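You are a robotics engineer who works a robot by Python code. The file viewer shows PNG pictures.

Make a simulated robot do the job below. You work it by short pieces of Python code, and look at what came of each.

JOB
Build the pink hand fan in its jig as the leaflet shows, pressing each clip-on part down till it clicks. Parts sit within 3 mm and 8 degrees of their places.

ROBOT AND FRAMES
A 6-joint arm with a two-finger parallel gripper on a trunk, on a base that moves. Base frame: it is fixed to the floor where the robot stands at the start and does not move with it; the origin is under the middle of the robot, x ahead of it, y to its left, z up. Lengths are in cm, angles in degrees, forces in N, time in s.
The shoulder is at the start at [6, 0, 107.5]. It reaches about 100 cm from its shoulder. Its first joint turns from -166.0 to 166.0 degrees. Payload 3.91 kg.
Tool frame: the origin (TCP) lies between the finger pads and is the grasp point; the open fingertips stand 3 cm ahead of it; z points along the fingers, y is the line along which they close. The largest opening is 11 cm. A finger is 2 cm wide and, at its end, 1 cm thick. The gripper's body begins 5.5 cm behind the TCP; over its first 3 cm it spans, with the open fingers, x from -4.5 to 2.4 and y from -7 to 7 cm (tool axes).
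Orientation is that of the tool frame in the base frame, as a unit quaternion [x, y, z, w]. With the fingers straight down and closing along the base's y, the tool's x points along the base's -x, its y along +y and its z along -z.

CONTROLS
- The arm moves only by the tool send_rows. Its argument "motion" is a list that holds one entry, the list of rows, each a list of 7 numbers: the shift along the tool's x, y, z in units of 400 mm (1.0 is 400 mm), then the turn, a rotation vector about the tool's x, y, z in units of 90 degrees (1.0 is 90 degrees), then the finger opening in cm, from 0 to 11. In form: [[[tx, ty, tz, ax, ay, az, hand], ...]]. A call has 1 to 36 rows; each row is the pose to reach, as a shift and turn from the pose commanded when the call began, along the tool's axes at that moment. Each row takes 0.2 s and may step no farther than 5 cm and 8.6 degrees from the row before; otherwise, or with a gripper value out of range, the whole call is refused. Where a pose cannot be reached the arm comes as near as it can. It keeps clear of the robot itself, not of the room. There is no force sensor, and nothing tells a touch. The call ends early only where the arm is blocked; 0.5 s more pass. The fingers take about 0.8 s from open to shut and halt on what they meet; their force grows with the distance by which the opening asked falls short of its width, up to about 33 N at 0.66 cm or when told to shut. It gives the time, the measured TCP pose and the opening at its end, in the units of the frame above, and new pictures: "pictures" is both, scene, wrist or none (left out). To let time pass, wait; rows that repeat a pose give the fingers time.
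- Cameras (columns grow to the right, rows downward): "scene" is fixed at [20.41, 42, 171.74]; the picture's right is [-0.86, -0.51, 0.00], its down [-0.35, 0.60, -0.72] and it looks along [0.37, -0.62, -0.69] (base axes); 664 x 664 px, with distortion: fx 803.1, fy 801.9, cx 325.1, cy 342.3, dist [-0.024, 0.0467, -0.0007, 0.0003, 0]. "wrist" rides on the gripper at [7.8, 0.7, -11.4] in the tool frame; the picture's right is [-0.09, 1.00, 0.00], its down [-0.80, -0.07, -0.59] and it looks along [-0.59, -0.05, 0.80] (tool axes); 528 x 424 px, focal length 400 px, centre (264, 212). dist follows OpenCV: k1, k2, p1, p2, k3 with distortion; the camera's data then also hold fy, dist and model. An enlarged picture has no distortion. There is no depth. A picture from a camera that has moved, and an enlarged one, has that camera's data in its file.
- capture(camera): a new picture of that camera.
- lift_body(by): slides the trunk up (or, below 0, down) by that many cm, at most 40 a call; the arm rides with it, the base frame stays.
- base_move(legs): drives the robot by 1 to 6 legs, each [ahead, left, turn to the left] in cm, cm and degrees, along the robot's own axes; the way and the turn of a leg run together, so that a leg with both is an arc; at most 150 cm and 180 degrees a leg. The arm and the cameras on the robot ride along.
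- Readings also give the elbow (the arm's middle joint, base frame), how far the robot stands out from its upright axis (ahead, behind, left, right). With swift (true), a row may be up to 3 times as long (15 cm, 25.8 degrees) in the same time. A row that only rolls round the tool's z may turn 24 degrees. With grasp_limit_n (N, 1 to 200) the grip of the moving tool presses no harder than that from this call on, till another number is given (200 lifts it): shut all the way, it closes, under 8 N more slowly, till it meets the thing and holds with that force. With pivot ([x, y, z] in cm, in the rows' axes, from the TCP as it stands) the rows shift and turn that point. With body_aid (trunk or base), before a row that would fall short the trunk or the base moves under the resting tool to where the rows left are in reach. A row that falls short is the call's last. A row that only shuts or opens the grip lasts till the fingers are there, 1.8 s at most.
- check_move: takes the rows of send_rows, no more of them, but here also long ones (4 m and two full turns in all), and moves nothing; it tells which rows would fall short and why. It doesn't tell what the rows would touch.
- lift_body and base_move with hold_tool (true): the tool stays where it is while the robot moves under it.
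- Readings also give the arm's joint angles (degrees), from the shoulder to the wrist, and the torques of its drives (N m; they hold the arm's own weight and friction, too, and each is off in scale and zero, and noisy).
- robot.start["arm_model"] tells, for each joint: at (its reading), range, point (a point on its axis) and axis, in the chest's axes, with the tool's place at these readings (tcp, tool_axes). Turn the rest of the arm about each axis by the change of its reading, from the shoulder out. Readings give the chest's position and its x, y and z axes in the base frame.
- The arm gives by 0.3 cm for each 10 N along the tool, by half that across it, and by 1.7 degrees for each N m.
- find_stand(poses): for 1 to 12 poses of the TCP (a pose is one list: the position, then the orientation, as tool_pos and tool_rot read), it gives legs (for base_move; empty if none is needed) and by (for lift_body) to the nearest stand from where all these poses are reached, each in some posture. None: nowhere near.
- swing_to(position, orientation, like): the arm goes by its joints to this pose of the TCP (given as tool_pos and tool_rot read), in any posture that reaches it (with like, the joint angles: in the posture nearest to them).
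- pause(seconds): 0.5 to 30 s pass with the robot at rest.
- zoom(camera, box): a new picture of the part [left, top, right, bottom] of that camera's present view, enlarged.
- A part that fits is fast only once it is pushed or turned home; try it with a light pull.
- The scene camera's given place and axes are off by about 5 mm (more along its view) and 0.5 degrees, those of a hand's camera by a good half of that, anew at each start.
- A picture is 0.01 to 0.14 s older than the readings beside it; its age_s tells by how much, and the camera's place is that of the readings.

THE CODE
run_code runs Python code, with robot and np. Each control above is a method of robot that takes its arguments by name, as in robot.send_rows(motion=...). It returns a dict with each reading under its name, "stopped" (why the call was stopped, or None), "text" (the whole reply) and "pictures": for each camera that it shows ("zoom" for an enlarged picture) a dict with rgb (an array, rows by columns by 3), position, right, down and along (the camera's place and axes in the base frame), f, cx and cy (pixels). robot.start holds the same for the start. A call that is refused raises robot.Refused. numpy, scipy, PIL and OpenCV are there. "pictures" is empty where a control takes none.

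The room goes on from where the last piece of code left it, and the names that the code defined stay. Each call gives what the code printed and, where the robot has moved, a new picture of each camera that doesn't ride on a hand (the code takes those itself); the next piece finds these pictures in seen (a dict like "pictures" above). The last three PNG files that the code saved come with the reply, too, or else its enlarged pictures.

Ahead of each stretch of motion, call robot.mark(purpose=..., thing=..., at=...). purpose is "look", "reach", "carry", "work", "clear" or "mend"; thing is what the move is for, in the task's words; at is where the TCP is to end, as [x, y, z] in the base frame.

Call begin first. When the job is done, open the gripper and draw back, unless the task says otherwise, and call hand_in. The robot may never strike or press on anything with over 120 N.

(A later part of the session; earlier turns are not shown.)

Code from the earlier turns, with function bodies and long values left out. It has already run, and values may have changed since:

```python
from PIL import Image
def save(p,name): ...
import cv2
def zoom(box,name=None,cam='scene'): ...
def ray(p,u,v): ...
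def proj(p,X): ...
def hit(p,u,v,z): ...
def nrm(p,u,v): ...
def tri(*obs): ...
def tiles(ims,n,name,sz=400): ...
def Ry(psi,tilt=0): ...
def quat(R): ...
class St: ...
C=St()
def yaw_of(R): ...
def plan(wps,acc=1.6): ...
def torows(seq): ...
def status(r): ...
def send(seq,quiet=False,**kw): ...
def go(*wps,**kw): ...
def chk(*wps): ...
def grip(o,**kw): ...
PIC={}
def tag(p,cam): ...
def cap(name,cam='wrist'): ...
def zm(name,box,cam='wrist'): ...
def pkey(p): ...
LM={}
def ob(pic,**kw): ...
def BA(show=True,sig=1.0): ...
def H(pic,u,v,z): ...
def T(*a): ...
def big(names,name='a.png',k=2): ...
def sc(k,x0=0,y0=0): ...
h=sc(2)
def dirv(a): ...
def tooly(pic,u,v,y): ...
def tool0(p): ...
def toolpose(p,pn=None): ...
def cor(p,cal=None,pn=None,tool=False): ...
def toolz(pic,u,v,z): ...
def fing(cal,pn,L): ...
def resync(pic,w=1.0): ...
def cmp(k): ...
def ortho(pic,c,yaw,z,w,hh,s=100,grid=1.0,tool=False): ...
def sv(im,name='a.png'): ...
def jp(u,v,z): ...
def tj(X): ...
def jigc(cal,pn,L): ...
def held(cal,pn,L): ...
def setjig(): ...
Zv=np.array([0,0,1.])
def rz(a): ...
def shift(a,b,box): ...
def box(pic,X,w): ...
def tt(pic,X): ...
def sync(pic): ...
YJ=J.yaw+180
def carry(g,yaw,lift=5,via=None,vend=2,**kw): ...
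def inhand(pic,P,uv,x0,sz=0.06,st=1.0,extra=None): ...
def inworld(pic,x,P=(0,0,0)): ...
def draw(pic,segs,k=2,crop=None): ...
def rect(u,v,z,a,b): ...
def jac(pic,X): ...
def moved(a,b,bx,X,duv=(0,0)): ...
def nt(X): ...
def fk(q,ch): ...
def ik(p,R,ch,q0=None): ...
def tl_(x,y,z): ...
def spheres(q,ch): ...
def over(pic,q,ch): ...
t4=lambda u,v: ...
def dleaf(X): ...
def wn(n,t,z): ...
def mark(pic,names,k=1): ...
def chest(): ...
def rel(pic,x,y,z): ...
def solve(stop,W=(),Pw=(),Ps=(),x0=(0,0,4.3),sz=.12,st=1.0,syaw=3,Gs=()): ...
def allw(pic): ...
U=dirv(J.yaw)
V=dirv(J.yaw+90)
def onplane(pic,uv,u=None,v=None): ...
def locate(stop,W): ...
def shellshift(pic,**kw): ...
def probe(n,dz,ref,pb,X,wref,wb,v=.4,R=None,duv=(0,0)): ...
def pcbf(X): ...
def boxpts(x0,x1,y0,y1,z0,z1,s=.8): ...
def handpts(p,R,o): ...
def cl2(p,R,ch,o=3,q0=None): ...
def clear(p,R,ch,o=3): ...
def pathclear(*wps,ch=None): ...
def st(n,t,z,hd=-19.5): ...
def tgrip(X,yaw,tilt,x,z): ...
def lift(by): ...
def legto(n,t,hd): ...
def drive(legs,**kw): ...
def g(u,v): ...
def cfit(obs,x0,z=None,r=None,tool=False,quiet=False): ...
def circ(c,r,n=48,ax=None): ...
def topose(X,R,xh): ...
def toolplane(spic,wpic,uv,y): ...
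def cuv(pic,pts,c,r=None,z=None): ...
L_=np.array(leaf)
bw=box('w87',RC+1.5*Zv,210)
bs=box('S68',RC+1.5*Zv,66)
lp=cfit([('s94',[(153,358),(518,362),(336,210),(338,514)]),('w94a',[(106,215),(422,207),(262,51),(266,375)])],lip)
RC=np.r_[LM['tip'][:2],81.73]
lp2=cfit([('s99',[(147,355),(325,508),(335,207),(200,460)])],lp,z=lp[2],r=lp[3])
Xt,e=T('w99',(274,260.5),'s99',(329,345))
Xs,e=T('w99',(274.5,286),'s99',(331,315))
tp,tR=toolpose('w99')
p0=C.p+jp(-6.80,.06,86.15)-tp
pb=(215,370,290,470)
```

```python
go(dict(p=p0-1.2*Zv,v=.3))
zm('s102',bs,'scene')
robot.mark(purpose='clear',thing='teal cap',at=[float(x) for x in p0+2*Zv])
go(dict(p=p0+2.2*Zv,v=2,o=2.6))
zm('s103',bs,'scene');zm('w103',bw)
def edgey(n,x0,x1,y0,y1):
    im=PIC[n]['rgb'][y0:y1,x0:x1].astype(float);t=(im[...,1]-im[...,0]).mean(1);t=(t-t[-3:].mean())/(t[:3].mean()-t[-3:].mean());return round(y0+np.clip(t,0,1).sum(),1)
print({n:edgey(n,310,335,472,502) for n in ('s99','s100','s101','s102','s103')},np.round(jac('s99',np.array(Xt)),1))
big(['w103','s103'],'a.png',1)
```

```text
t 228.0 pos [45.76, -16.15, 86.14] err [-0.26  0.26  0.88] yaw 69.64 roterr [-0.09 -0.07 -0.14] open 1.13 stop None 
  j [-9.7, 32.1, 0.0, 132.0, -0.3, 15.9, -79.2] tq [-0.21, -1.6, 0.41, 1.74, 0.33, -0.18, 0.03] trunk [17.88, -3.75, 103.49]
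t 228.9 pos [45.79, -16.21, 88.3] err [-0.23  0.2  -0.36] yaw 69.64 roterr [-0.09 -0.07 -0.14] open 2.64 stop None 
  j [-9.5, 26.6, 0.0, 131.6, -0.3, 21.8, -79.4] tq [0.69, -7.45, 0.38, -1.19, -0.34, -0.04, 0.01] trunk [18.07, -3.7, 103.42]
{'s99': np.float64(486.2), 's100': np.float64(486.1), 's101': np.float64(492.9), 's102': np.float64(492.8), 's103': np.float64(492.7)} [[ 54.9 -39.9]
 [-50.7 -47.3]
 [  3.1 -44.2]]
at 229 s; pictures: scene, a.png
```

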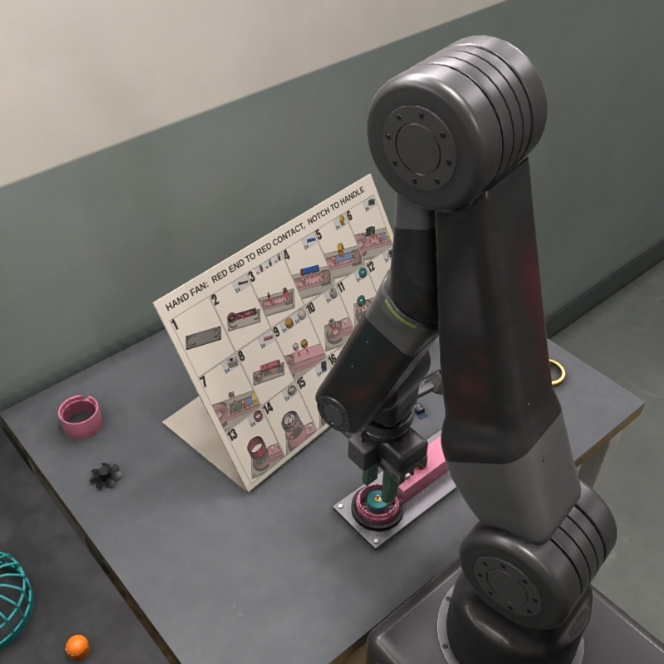

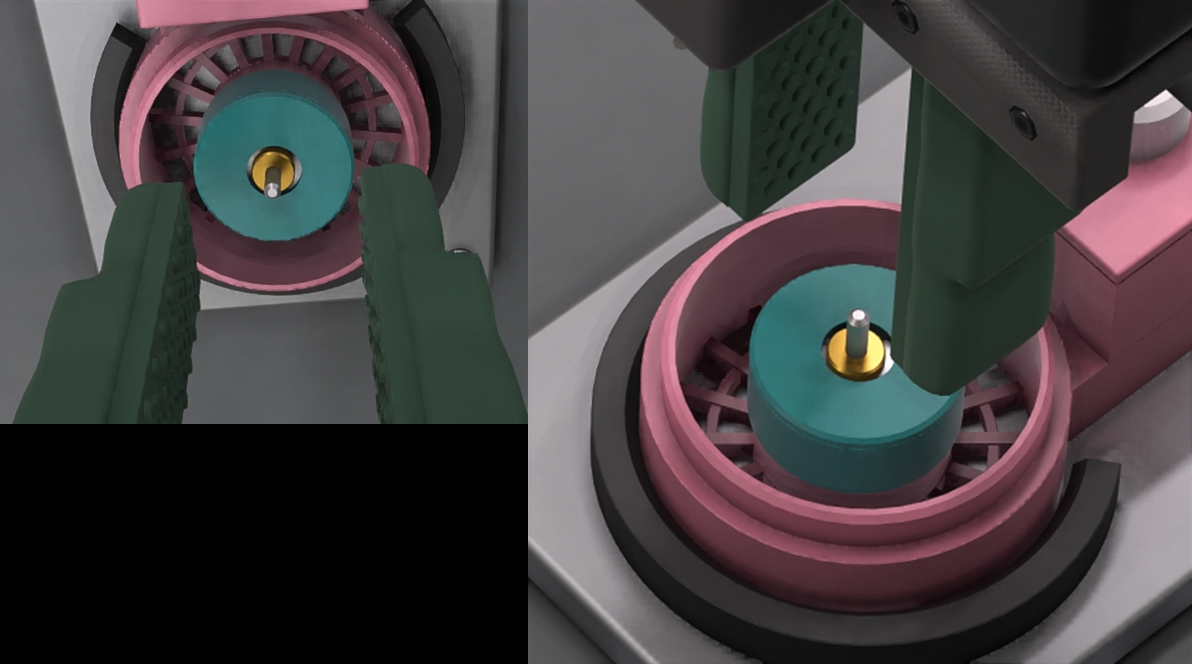

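```python
locate('w103',[('w103',LM['cvF2']+np.r_[lp2[:2]-lp[:2],0]*.85,(140,26)),('w103',LM['cvN2']+np.r_[lp2[:2]-lp[:2],0]*.85,(368,8))])
LM['tip']=np.array(T('w103',(273,192),'s103',(331,315))[0]);print(tj(LM['tip']),tj(T('w103',(273.5,171.5),'s103',(330,351))[0]))
print(C.p,toolpose('w103')[0]);sync('w103')
print(T('w80i',(226,261),'z_imp',(314,267)),T('w19i',(227,306),'z_imp',(314,267)),T('w80i',(226,261),'w19i',(227,306)))
IC=np.array(T('w80i',(226,261),'z_imp',(314,267),'w19i',(227,306))[0])
c1=cfit([('z_imp',[(249,291),(385,270),(300,332),(350,322)])],[*IC,.85],z=IC[2]-.2)
for z in (80.8,80.9,81,81.1):print(z,np.linalg.norm(H('z_imp',322,369,z)[:2]-IC[:2]))
pts=[(286,194),(437,194),(511,288),(448,410),(296,470),(168,413),(166,292)]
for z in (80.7,80.9,81.1):
    P=np.array([H('z_imp',*p,z) for p in pts])[:,:2]-IC[:2];print(z,np.round(np.linalg.norm(P,axis=1),2),np.round(np.degrees(np.arctan2(P[:,1],P[:,0])),0))
im=np.clip((cv2.resize(PIC['z_imp']['rgb'][150:530,110:560],None,fx=2.4,fy=2.4,interpolation=cv2.INTER_CUBIC)/255.)**.7*1.3*255,0,255).astype(np.uint8)
l=cv2.resize(L_[990:1180,2580:2830],None,fx=4.8,fy=4.8,interpolation=cv2.INTER_CUBIC);sv(np.hstack([im[:,:900],l[:912,100:1100]]),'a.png')
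```

```text
pose corr [-0.03  0.02 -0.04  0.01  0.01  0.  ] res [0.7, 0.0, -0.6, -0.1]
[-6.820e+00  4.000e-02  8.379e+01] [-6.800e+00  3.000e-02  8.298e+01]
[ 46.01604994 -16.41381079  88.6614012 ] [ 45.70917068 -16.23009533  88.29116979]
(array([82.18, -2.31, 81.57]), [0.04, 0.04]) (array([82.07, -2.26, 81.64]), [0.0, 0.0]) (array([82.11, -2.31, 81.73]), [0.02, 0.02])
circle [82.031 -2.225 81.47   0.799] [-32.36  29.24  81.47] res [0.0, -0.01, -0.02, 0.02]
80.8 0.9200543462209102
80.9 0.996393496566486
81 1.0793516572461437
81.1 1.1627553482998847
80.7 [2.   2.02 2.15 2.24 2.31 2.19 2.06] [ -34.  -88. -140.  170.  122.   72.   21.]
80.9 [1.82 1.92 2.19 2.38 2.46 2.25 1.97] [ -34.  -92. -145.  168.  123.   76.   25.]
81.1 [1.65 1.83 2.25 2.53 2.62 2.31 1.89] [ -33.  -97. -149.  167.  124.   80.   30.]
at 229 s; pictures: a.png
```

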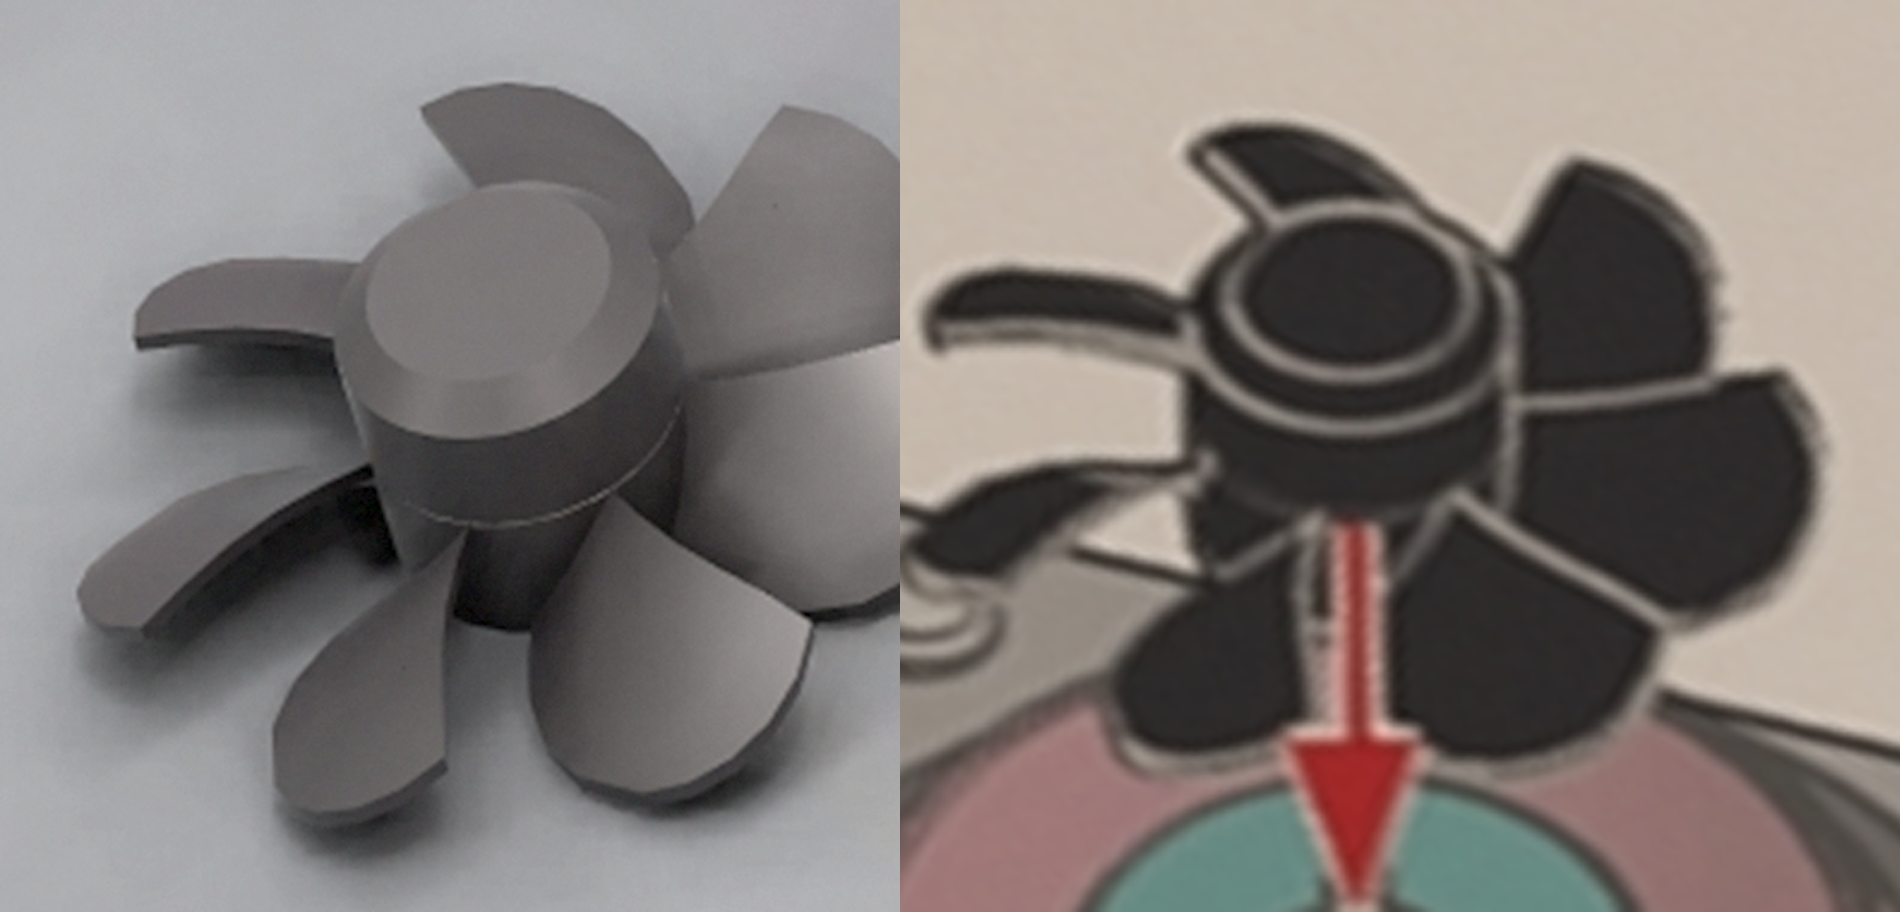

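```python
gi=np.array([IC[0],IC[1],81.7+2.35])
robot.mark(purpose='reach',thing='impeller',at=[float(x) for x in gi])
wps=[dict(p=C.p+1.5*Zv,r=1.2),dict(p=wn(59,19,91),yaw=45,r=10,o=2.9),dict(p=gi+3*Zv,yaw=16.5)]
pathclear(*wps);go(*wps)
cap('w104');zm('w104a',box('w104',IC-.6*Zv,150));zm('w104d',box('w104',[92.9,-9,82],200))
big(['w104','w104a','w104d'],'a.png',1)
```

```text
rows 13 ikerr 0.00 arm 6.4@9 hand 3.0@7 wall 15.6 qmin [-33.  24.  72.  -0.  24. -80.] qmax [-10.  54. 131.  -0.  54.  -7.]
t 232.6 pos [82.13, -2.06, 87.33] err [0.03 0.23 0.28] yaw 16.80 roterr [ 0.02 -0.11  0.3 ] open 2.92 stop None 
  j [-29.4, 53.7, 0.0, 71.9, 0.0, 54.2, -6.9] tq [0.73, -18.4, 0.05, -4.03, -0.71, 0.07, -0.02] trunk [18.15, -3.69, 103.39]
at 233 s; pictures: scene, a.png
```

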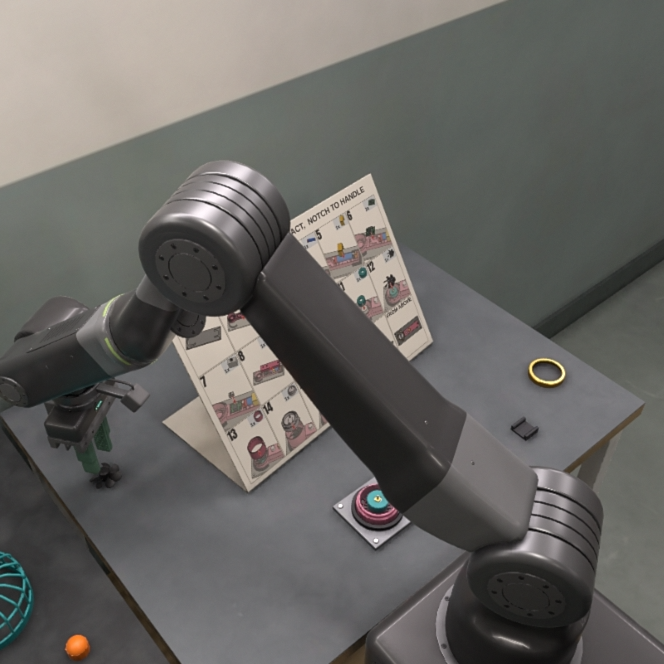

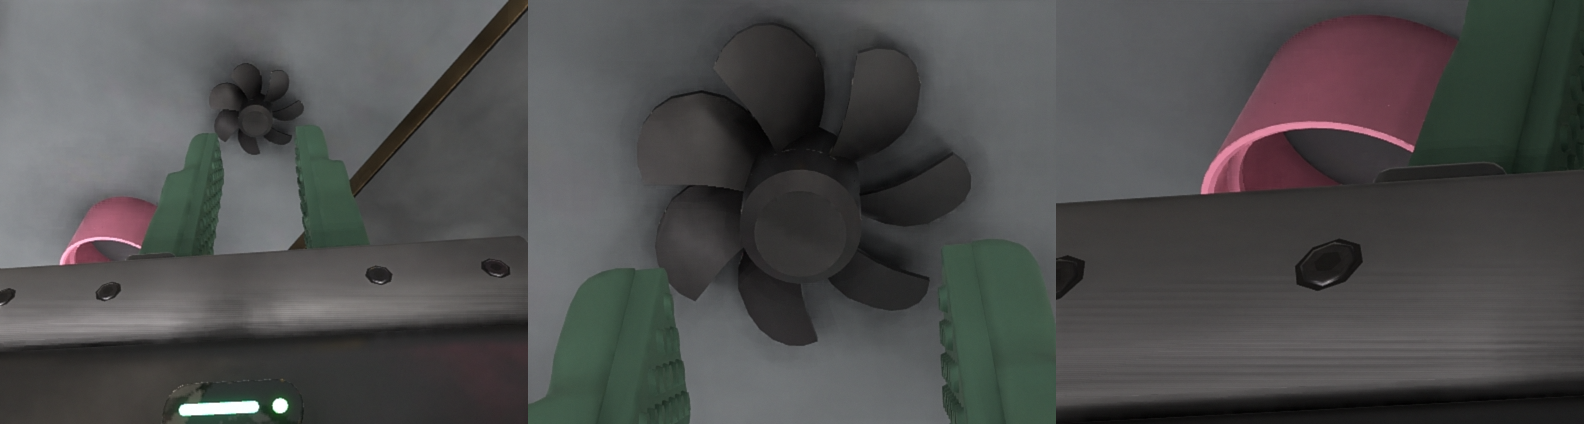

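```python
print(T('w104a',(272,234),'z_imp',(314,267)),T('w104a',(272,234),'w80i',(226,261)))
tp,tR=toolpose('w104');xh=tt('w104',H('w104a',272,234,81.75));print(xh)
d=tR@(xh-np.array([0,0,2.36]))
go(dict(p=C.p+d+1.2*Zv,r=.8,v=2),dict(p=C.p+d,v=1),quiet=True)
grip(.8)
cap('w105');zm('w105a',box('w105',IC-.6*Zv,170));zm('s105',box('S68',IC,56),'scene')
big(['w105a','s105'],'a.png',1)
```

```text
(array([82.06, -2.22, 81.71]), [0.03, 0.03]) (array([82.04, -2.28, 81.82]), [0.06, 0.06])
[ 0.068 -0.144  5.554]
t 235.5 pos [82.23, -2.4, 84.08] err [0.15 0.04 0.22] yaw 16.33 roterr [-0.02  0.11 -0.17] open 1.47 stop None 
  j [-29.1, 56.9, 0.0, 71.9, -0.1, 51.2, -6.8] tq [0.09, -18.68, -0.02, -3.87, -0.63, -0.01, -0.02] trunk [18.16, -3.69, 103.39]
at 236 s; pictures: scene, a.png
```

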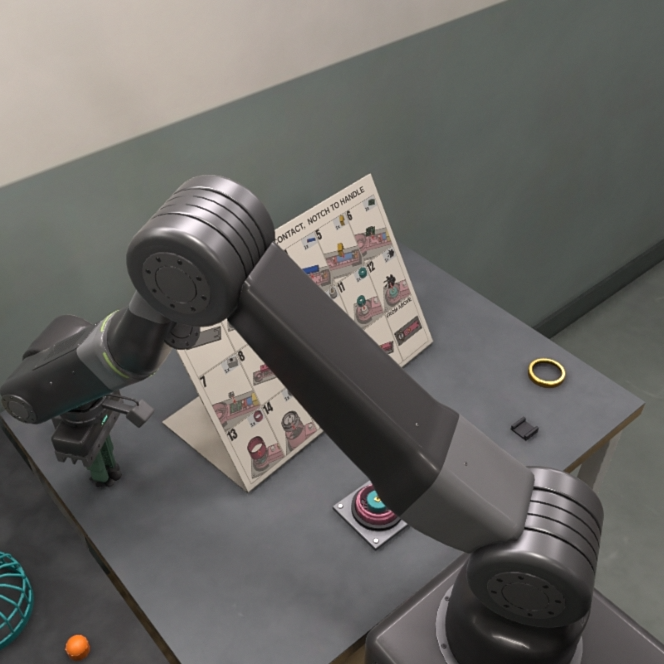

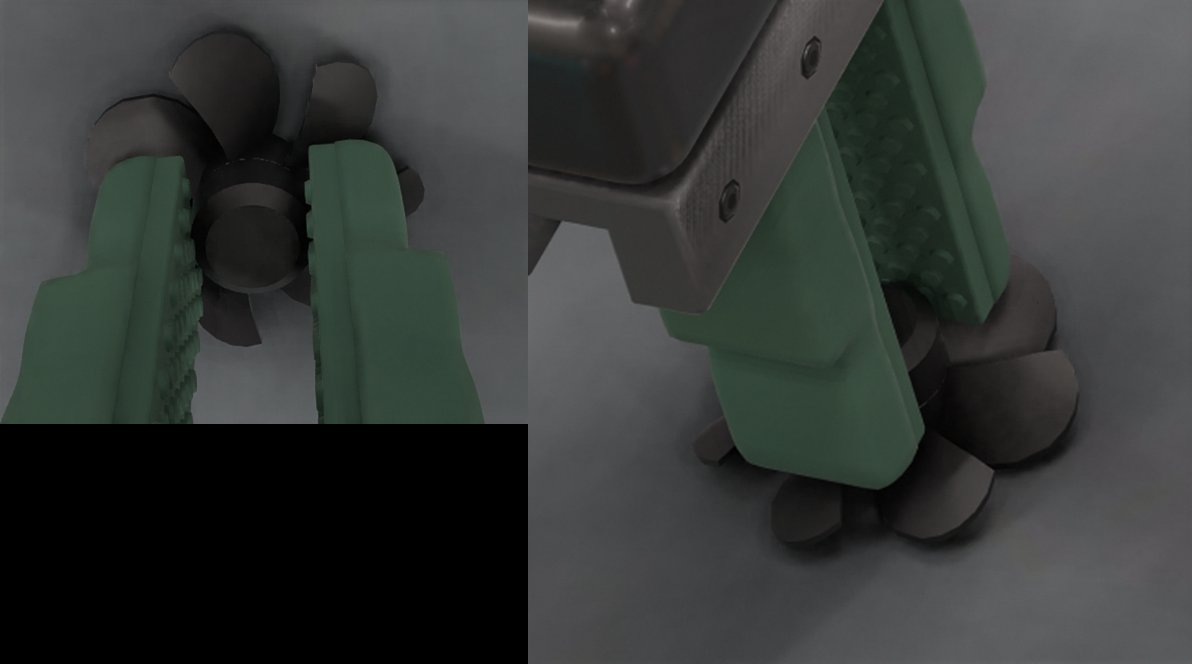

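```python
ih=toolz('w105a',252,246,2.36);print(ih);HI=1.8
pk=topose([*LM['tip'][:2],83.79+.45+HI],Ry(YJ),ih)
robot.mark(purpose='carry',thing='impeller',at=[float(x) for x in pk-1.2*Zv])
wps=[dict(p=C.p+4.5*Zv,r=2.5),dict(p=wn(59,19,91),yaw=45,r=10),dict(p=pk+2*Zv,yaw=YJ,r=2),dict(p=pk,v=2)]
pathclear(*wps);go(*wps)
cap('w106');bw=box('w106',RC+2.5*Zv,230);bs=box('S68',RC+2.6*Zv,72);zm('w106a',bw);zm('s106',bs,'scene')
def bright(names,name='a.png',k=2,gm=.6):
    big(names,name,k);im=np.array(Image.open(name));Image.fromarray((255*(im/255.)**gm).astype(np.uint8)).save(name)
bright(['w106a','s106'])
```

```text
[-0.074  0.007  2.36 ]
rows 14 ikerr 0.00 arm 6.4@3 hand 3.0@4 wall 15.6 qmin [-33.  22.  72.  -0.  22. -80.] qmax [-10.  56. 132.  -0.  54.  -7.]
t 239.5 pos [45.87, -16.29, 88.66] err [ 0.06 -0.04  0.26] yaw 69.80 roterr [-0.03 -0.16  0.02] open 1.47 stop None 
  j [-9.4, 26.0, 0.0, 131.2, 0.0, 22.7, -79.8] tq [0.57, -7.53, -0.2, -0.69, -0.26, 0.05, 0.0] trunk [18.05, -3.71, 103.39]
at 239 s; pictures: scene
```

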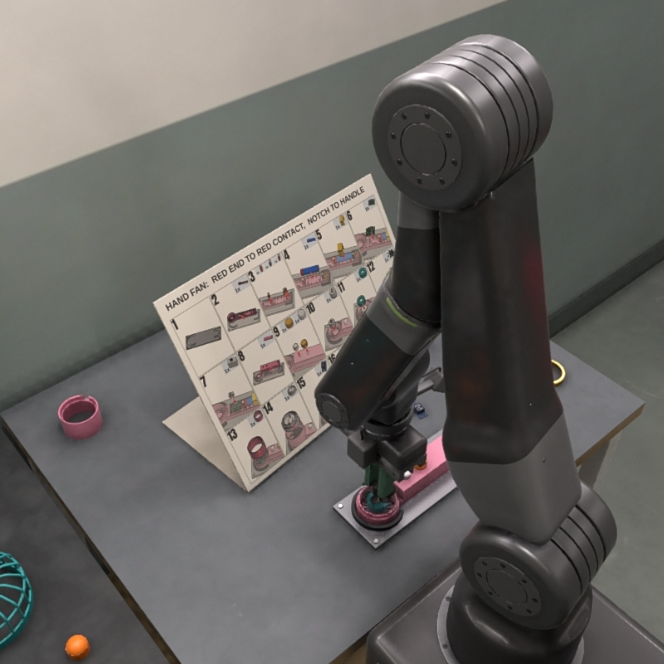

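View /workdir/runs/start0/a.png

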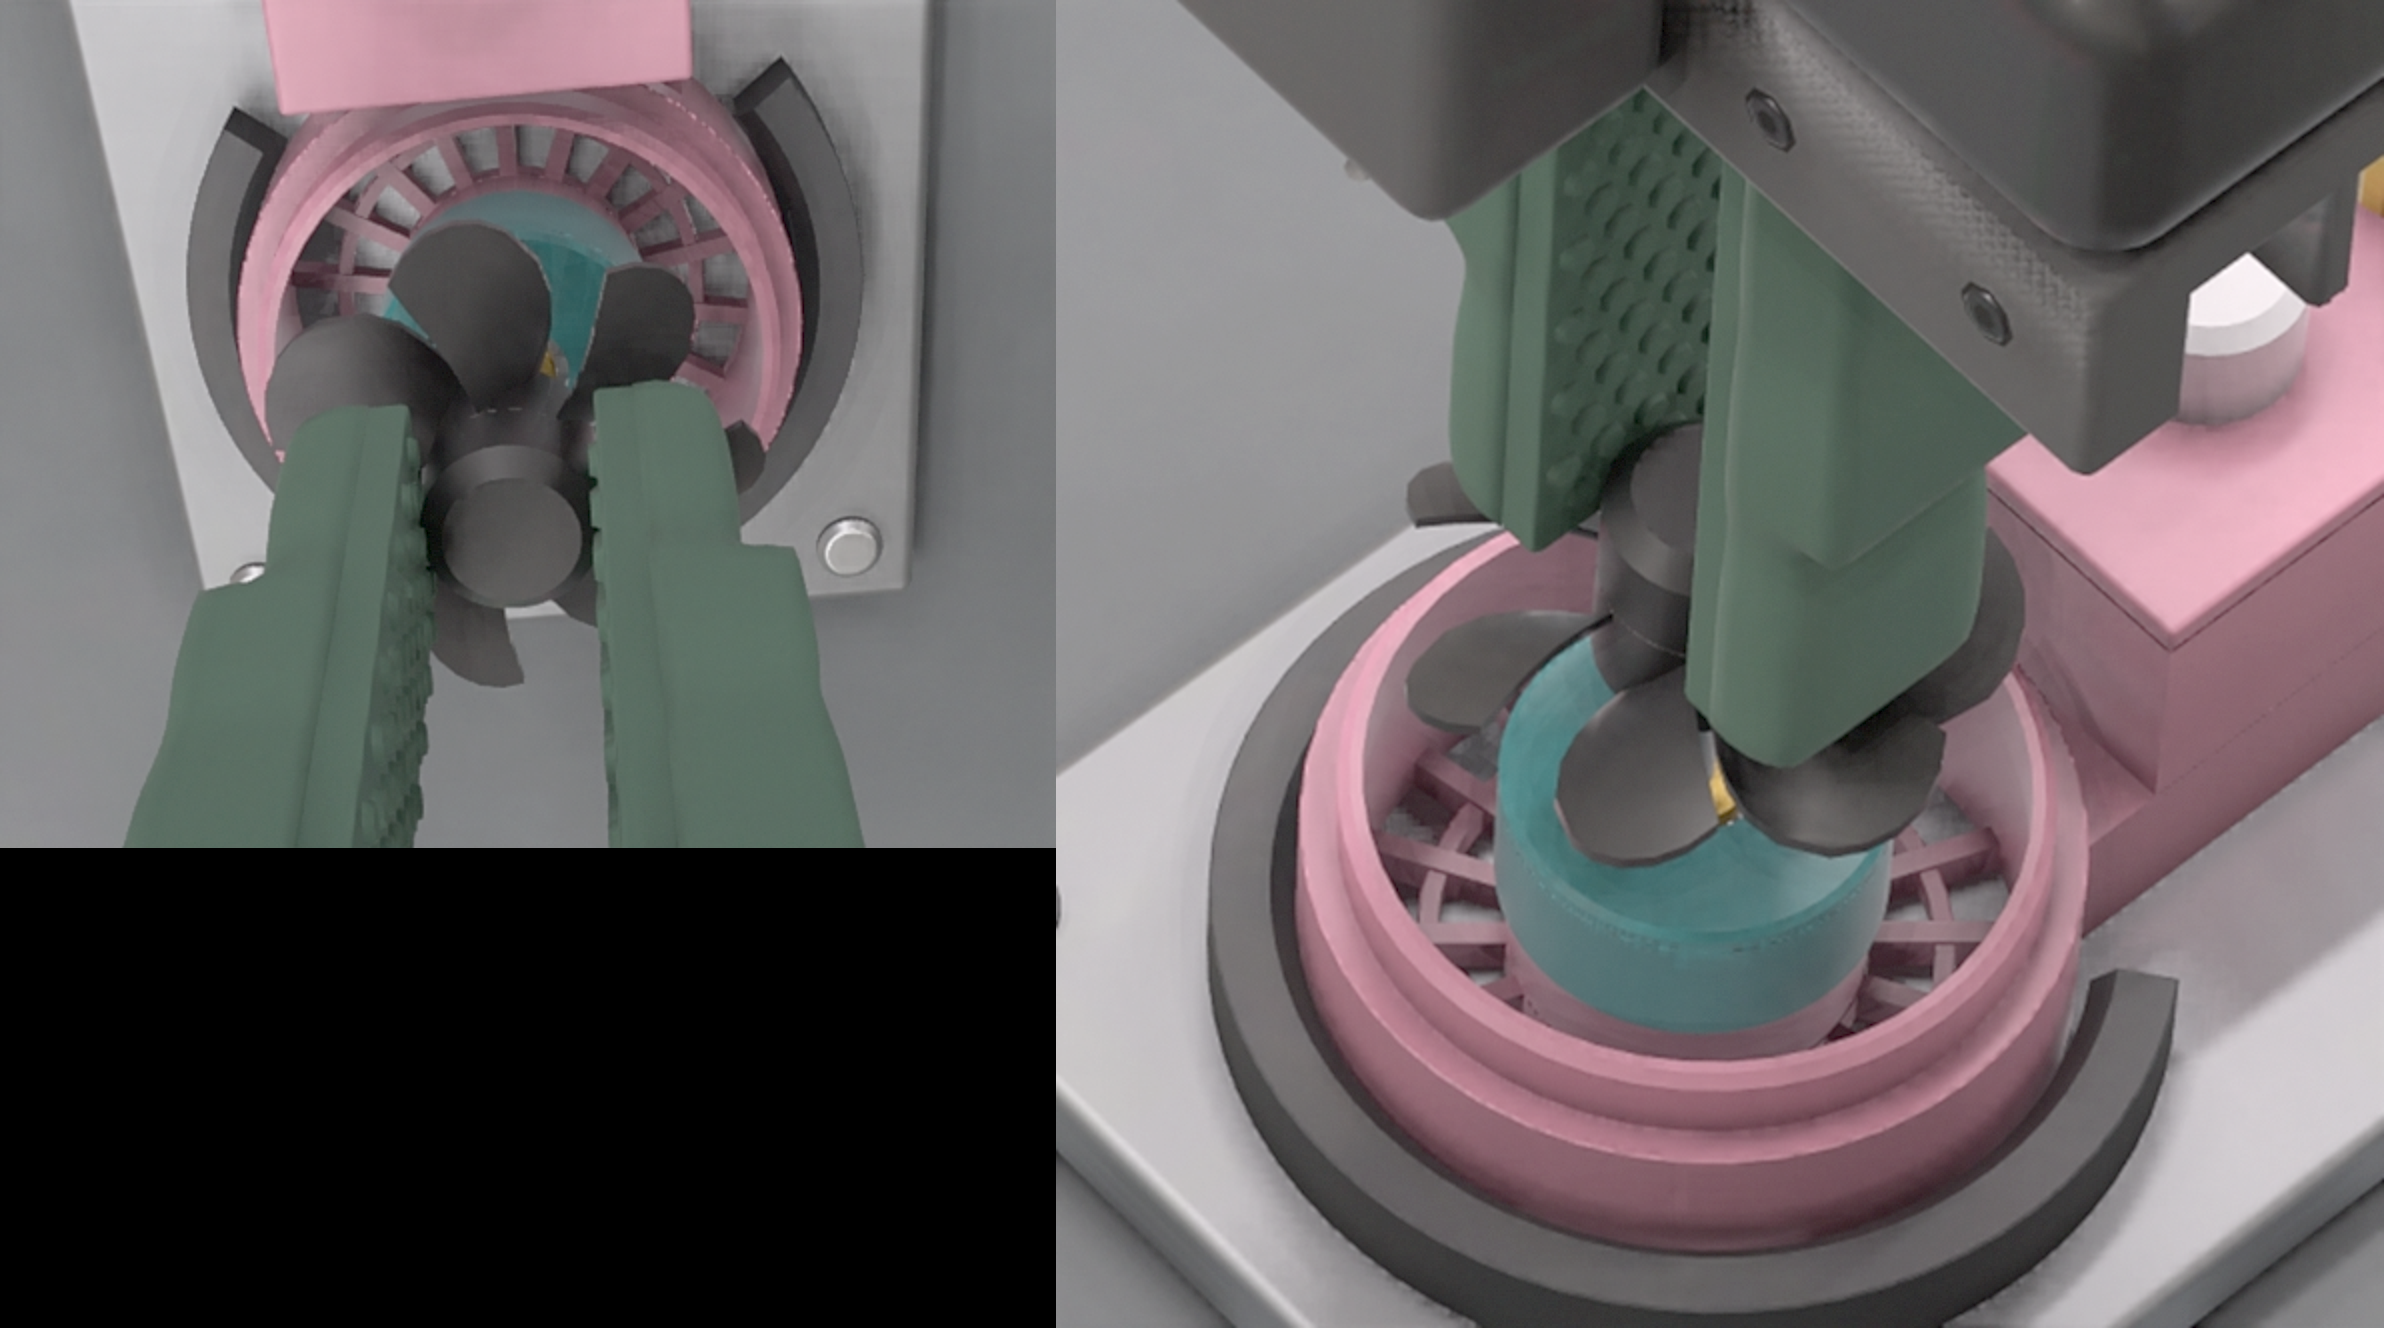

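```python
dsh=np.r_[lp2[:2]-lp[:2],0]*.85
print(H('s106',*g(2172,630),LM['cvN2'][2])-LM['cvN2']-dsh)
locate('w106',[('w106a',LM['cvF2']+dsh,h(282,112)),('w106a',LM['cvN2']+dsh,h(692,77)),('w106a','jA',h(850,550))])
it=cfit([('w106a',[h(*p) for p in [(442,542),(581,538),(511,478),(512,601)]]),('s106',[g(*p) for p in [(1630,490),(1645,522),(1692,541),(1655,444)]])],[*RC[:2],86.3,.6])
ic=cfit([('w106a',[h(*p) for p in [(422,524),(511,445),(460,459),(565,459)]]),('s106',[g(*p) for p in [(1600,510),(1640,575),(1688,591)]])],[*RC[:2],86.1,.8],r=.8)
ib=cfit([('s106',[g(*p) for p in [(1592,650),(1603,676),(1616,692)]]),('w106a',[h(549,380),h(566,392)])],[*RC[:2],84.5,.8],r=.8)
print(tt('w106',it[:3]),tj(LM['tip']))
segs=[(circ(it,it[3]),(0,255,0)),(circ(it[:3]-.2*Zv,.8),(0,255,0)),(circ(it[:3]-HI*Zv,.8),(0,255,255)),(circ(LM['tip']-.85*Zv,.4),(255,255,0))]
im=np.hstack([cv2.copyMakeBorder(draw('w106a',segs,k=2,),0,0,0,0,0)[150:750,250:850],draw('s106',segs,k=2)[300:900,350:950]]);sv((255*(im/255.)**.6).astype(np.uint8),'a.png')
```

```text
[-0.01643681 -0.01365546  0.        ]
pose corr [-0.01 -0.   -0.04 -0.01  0.01 -0.01] res [0.4, -0.4, -0.3, 0.5, -0.1, -0.3]
circle [ 45.847 -16.241  86.362   0.59 ] [-6.770e+00  7.000e-02  8.636e+01] res [-0.01, 0.01, 0.01, -0.0, 0.04, 0.02, -0.08, -0.01]
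circle [ 45.841 -16.222  86.149   0.8  ] [-6.790e+00  6.000e-02  8.615e+01] res [-0.03, 0.0, 0.0, 0.01, 0.03, 0.02, -0.04]
circle [ 45.894 -16.209  84.617   0.8  ] [-6.82  0.11 84.62] res [-0.01, 0.0, 0.0, 0.0, -0.01]
[-0.018  0.011  2.221] [-6.820e+00  4.000e-02  8.379e+01]
at 239 s; pictures: a.png
```

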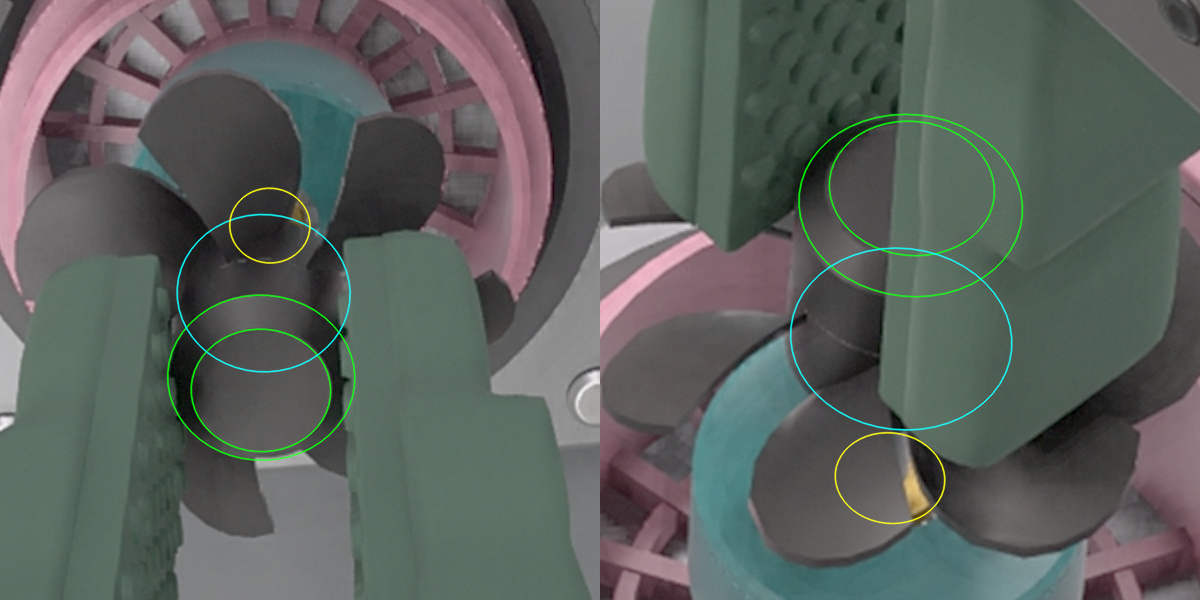

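```python
p0=C.p-.02*U-.03*V;X=np.array(it[:3])-1.2*Zv;pb=(235,365,330,440);wb=(215,215,295,305)
robot.mark(purpose='work',thing='impeller',at=[float(x) for x in p0-1.5*Zv])
go(dict(p=p0-.5*Zv,v=.5,r=.15),dict(p=p0-1.3*Zv,v=.35),quiet=True)
zm('s107',bs,'scene');zm('w107',bw);r=C.last
print(moved('s106','s107',(245,345,325,436),X,(-.02,-.03)),shift('w106a','w107',wb),r['tool_pos'],r['joint torques'])
print('ring',shift('s106','s107',(130,480,260,580)))
bright(['w107','s107'],k=1)
```

```text
dz 1.18 side -1.67 q 0.61 [-0.26  0.11  0.79] [45.86, -16.29, 87.23] [1.21, -7.5, 0.01, -0.27, -0.22, 0.12, -0.02]
ring [-0.8  -0.03  0.99]
at 241 s; pictures: scene, a.png
```

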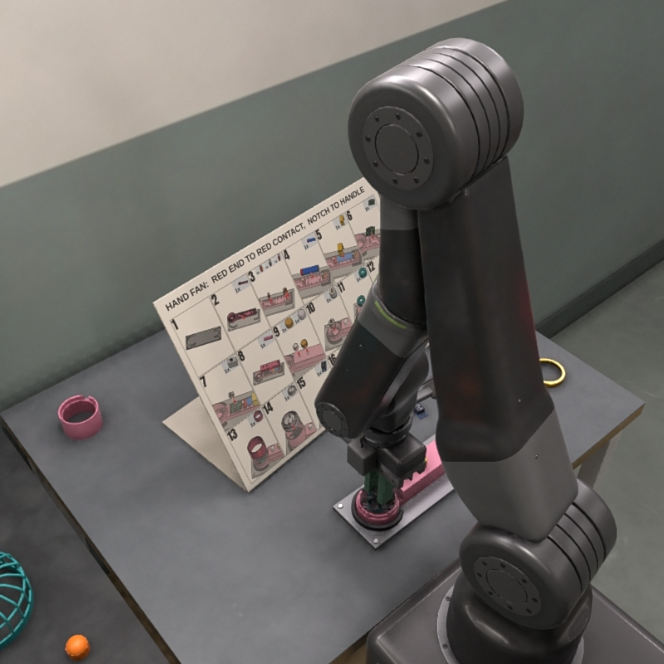

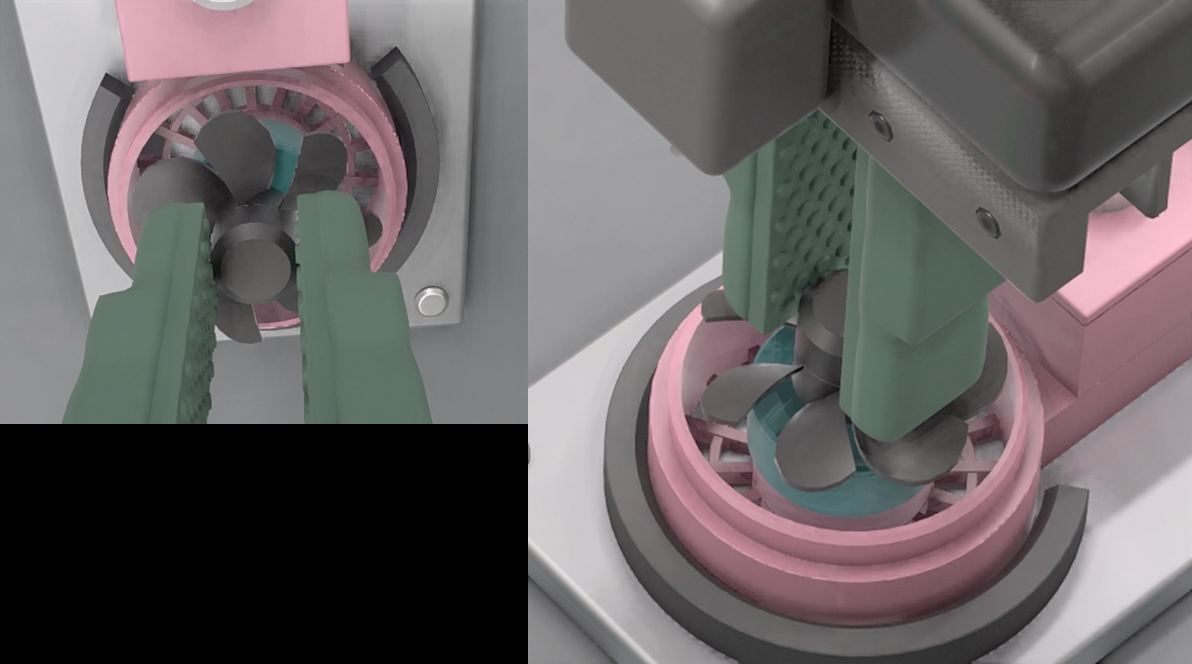

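```python
pb=(255,410,322,484)
probe('108',-2.15,'s107',pb,X,'w107',wb)
print('finger',moved('s107','s108',(315,330,400,436),X),'ring',shift('s107','s108',(130,480,260,580)))
bright(['w108','s108'],k=1)
```

```text
cmd -2.15 dz -0.30 side 0.03 q 0.92 in hand [-0.09  0.9   0.96] z 87.01 tq -4.18 0.7 None
finger dz -0.30 side 0.05 q 0.97 ring [0.04 0.95 0.99]
at 242 s; pictures: scene, a.png
```

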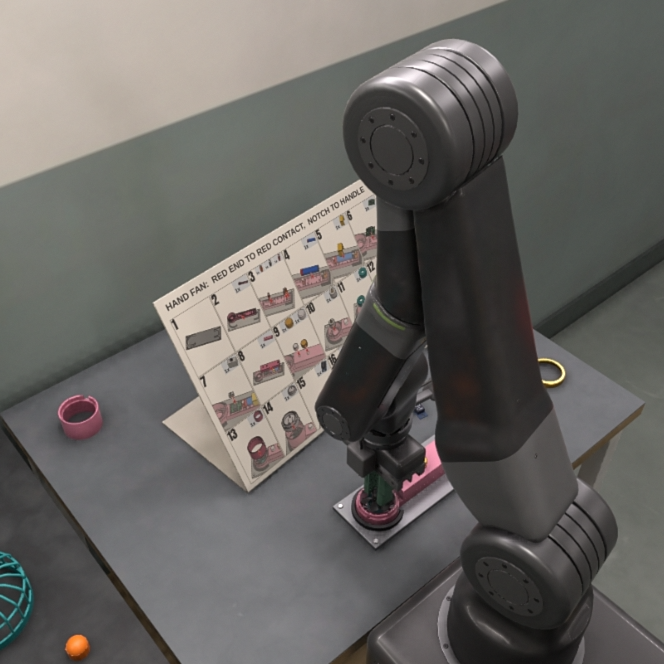

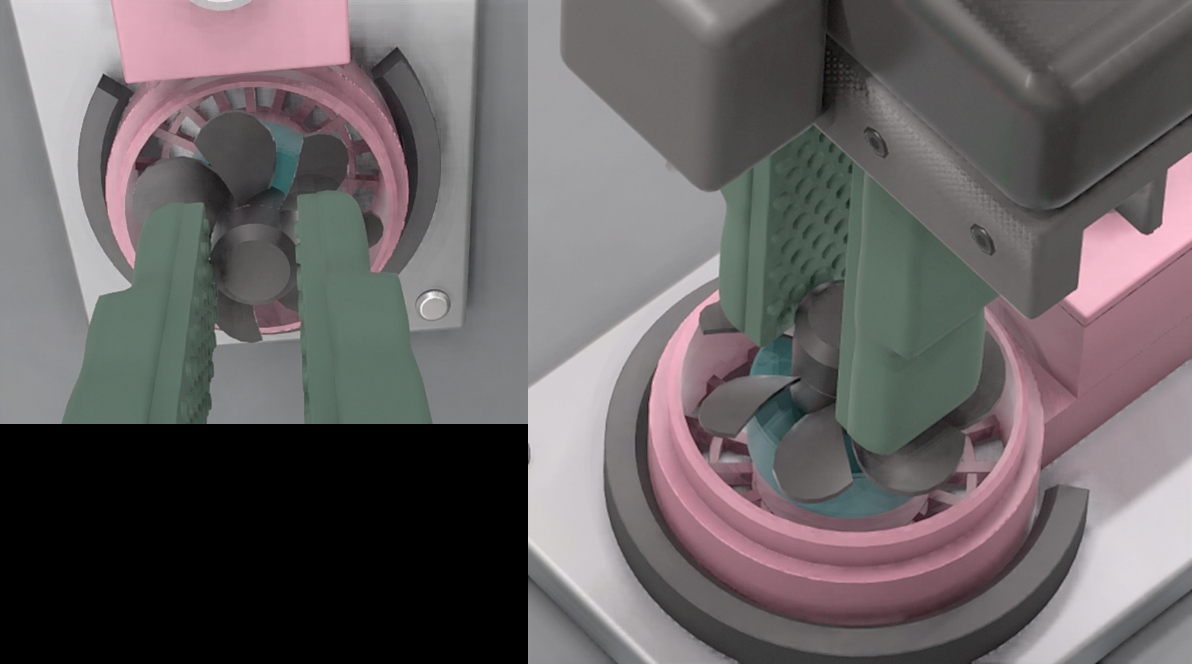

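```python
pb2=(255,422,322,496)
probe('109',-1.33,'s108',pb2,X,'w108',wb)
print('ring',moved('s108','s109',(150,470,260,560),LM['lip']),'teal',edgey('s108',300,330,505,530),edgey('s109',300,330,495,530))
bright(['w109','s109'],k=1)
```

```text
cmd -1.33 dz 0.10 side 0.02 q 0.98 in hand [-0.05 -0.01  0.99] z 87.22 tq -8.04 -1.27 None
ring dz 0.03 side 0.01 q 0.99 teal 517.7 517.8
at 242 s; pictures: scene, a.png
```

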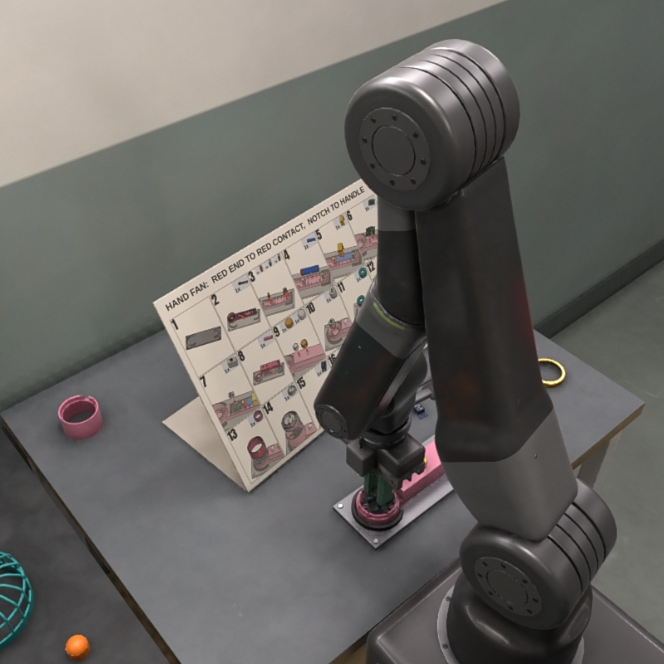

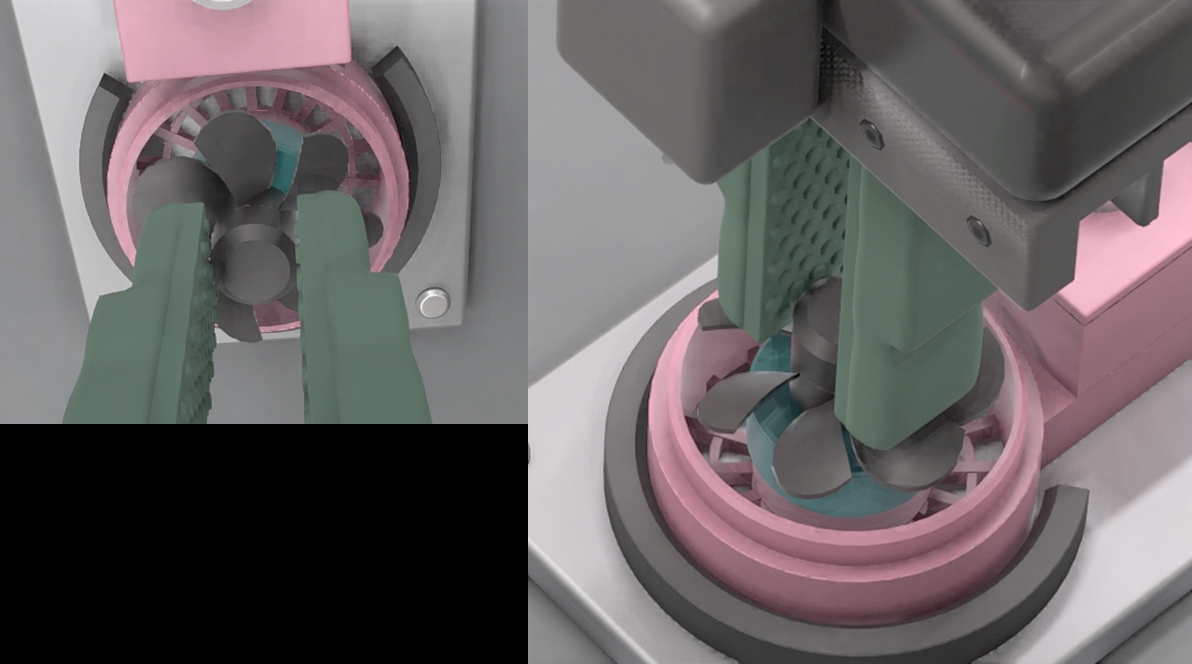

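```python
probe('110',-1.1,'s108',pb2,X,'w108',wb)
print('ring',moved('s108','s110',(150,470,260,560),LM['lip']),'teal',edgey('s108',300,330,505,530),edgey('s110',300,330,495,530))
bright(['w110','s110'],k=1)
```

```text
cmd -1.10 dz 0.37 side 0.01 q 0.97 in hand [-0.11 -0.02  0.97] z 87.38 tq -8.47 -1.15 None
ring dz 0.32 side 0.00 q 0.94 teal 517.7 511.9
at 244 s; pictures: scene, a.png
```

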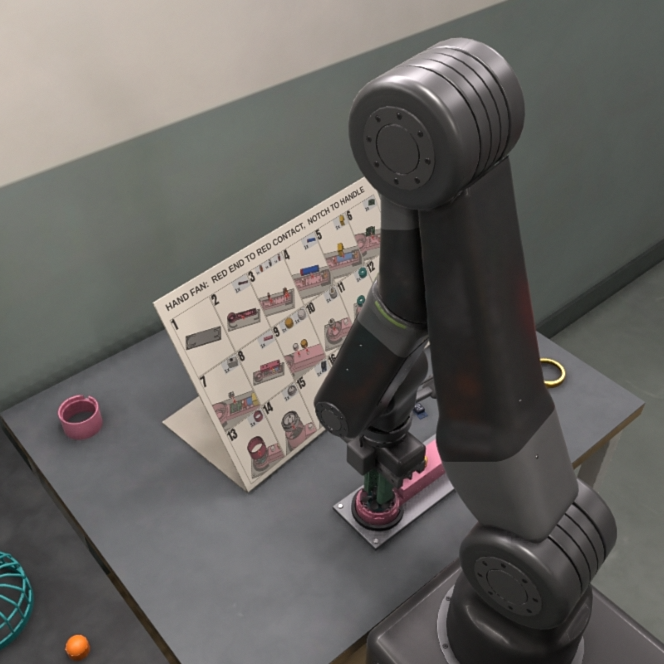

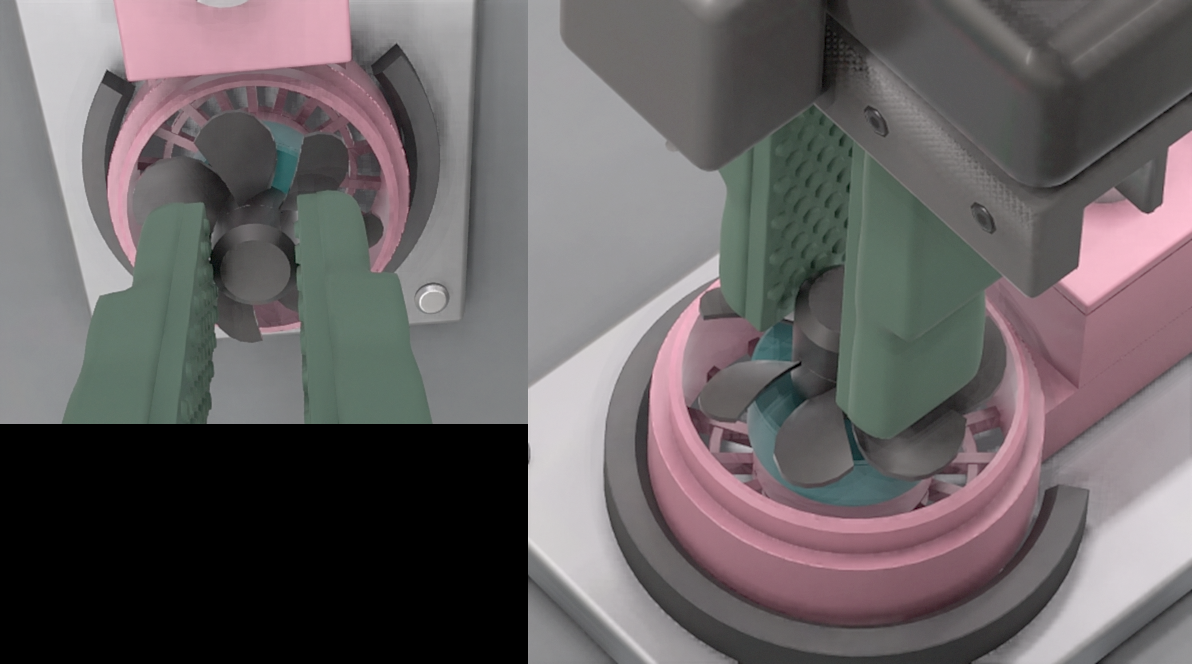

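```python
robot.mark(purpose='clear',thing='impeller',at=[float(x) for x in p0-1.5*Zv])
go(dict(p=p0-1.5*Zv,v=.5),quiet=True);grip(2.8,quiet=True)
zm('s111d',box('S68',[92.9,-9,81.6],60),'scene');big(['s111d'],'a.png',2)
a=cv2.resize(L_[1360:1950,50:1500],None,fx=1.3,fy=1.3,interpolation=cv2.INTER_CUBIC);sv(a,'b.png')
```

```text
at 247 s; pictures: scene, a.png, b.png
```

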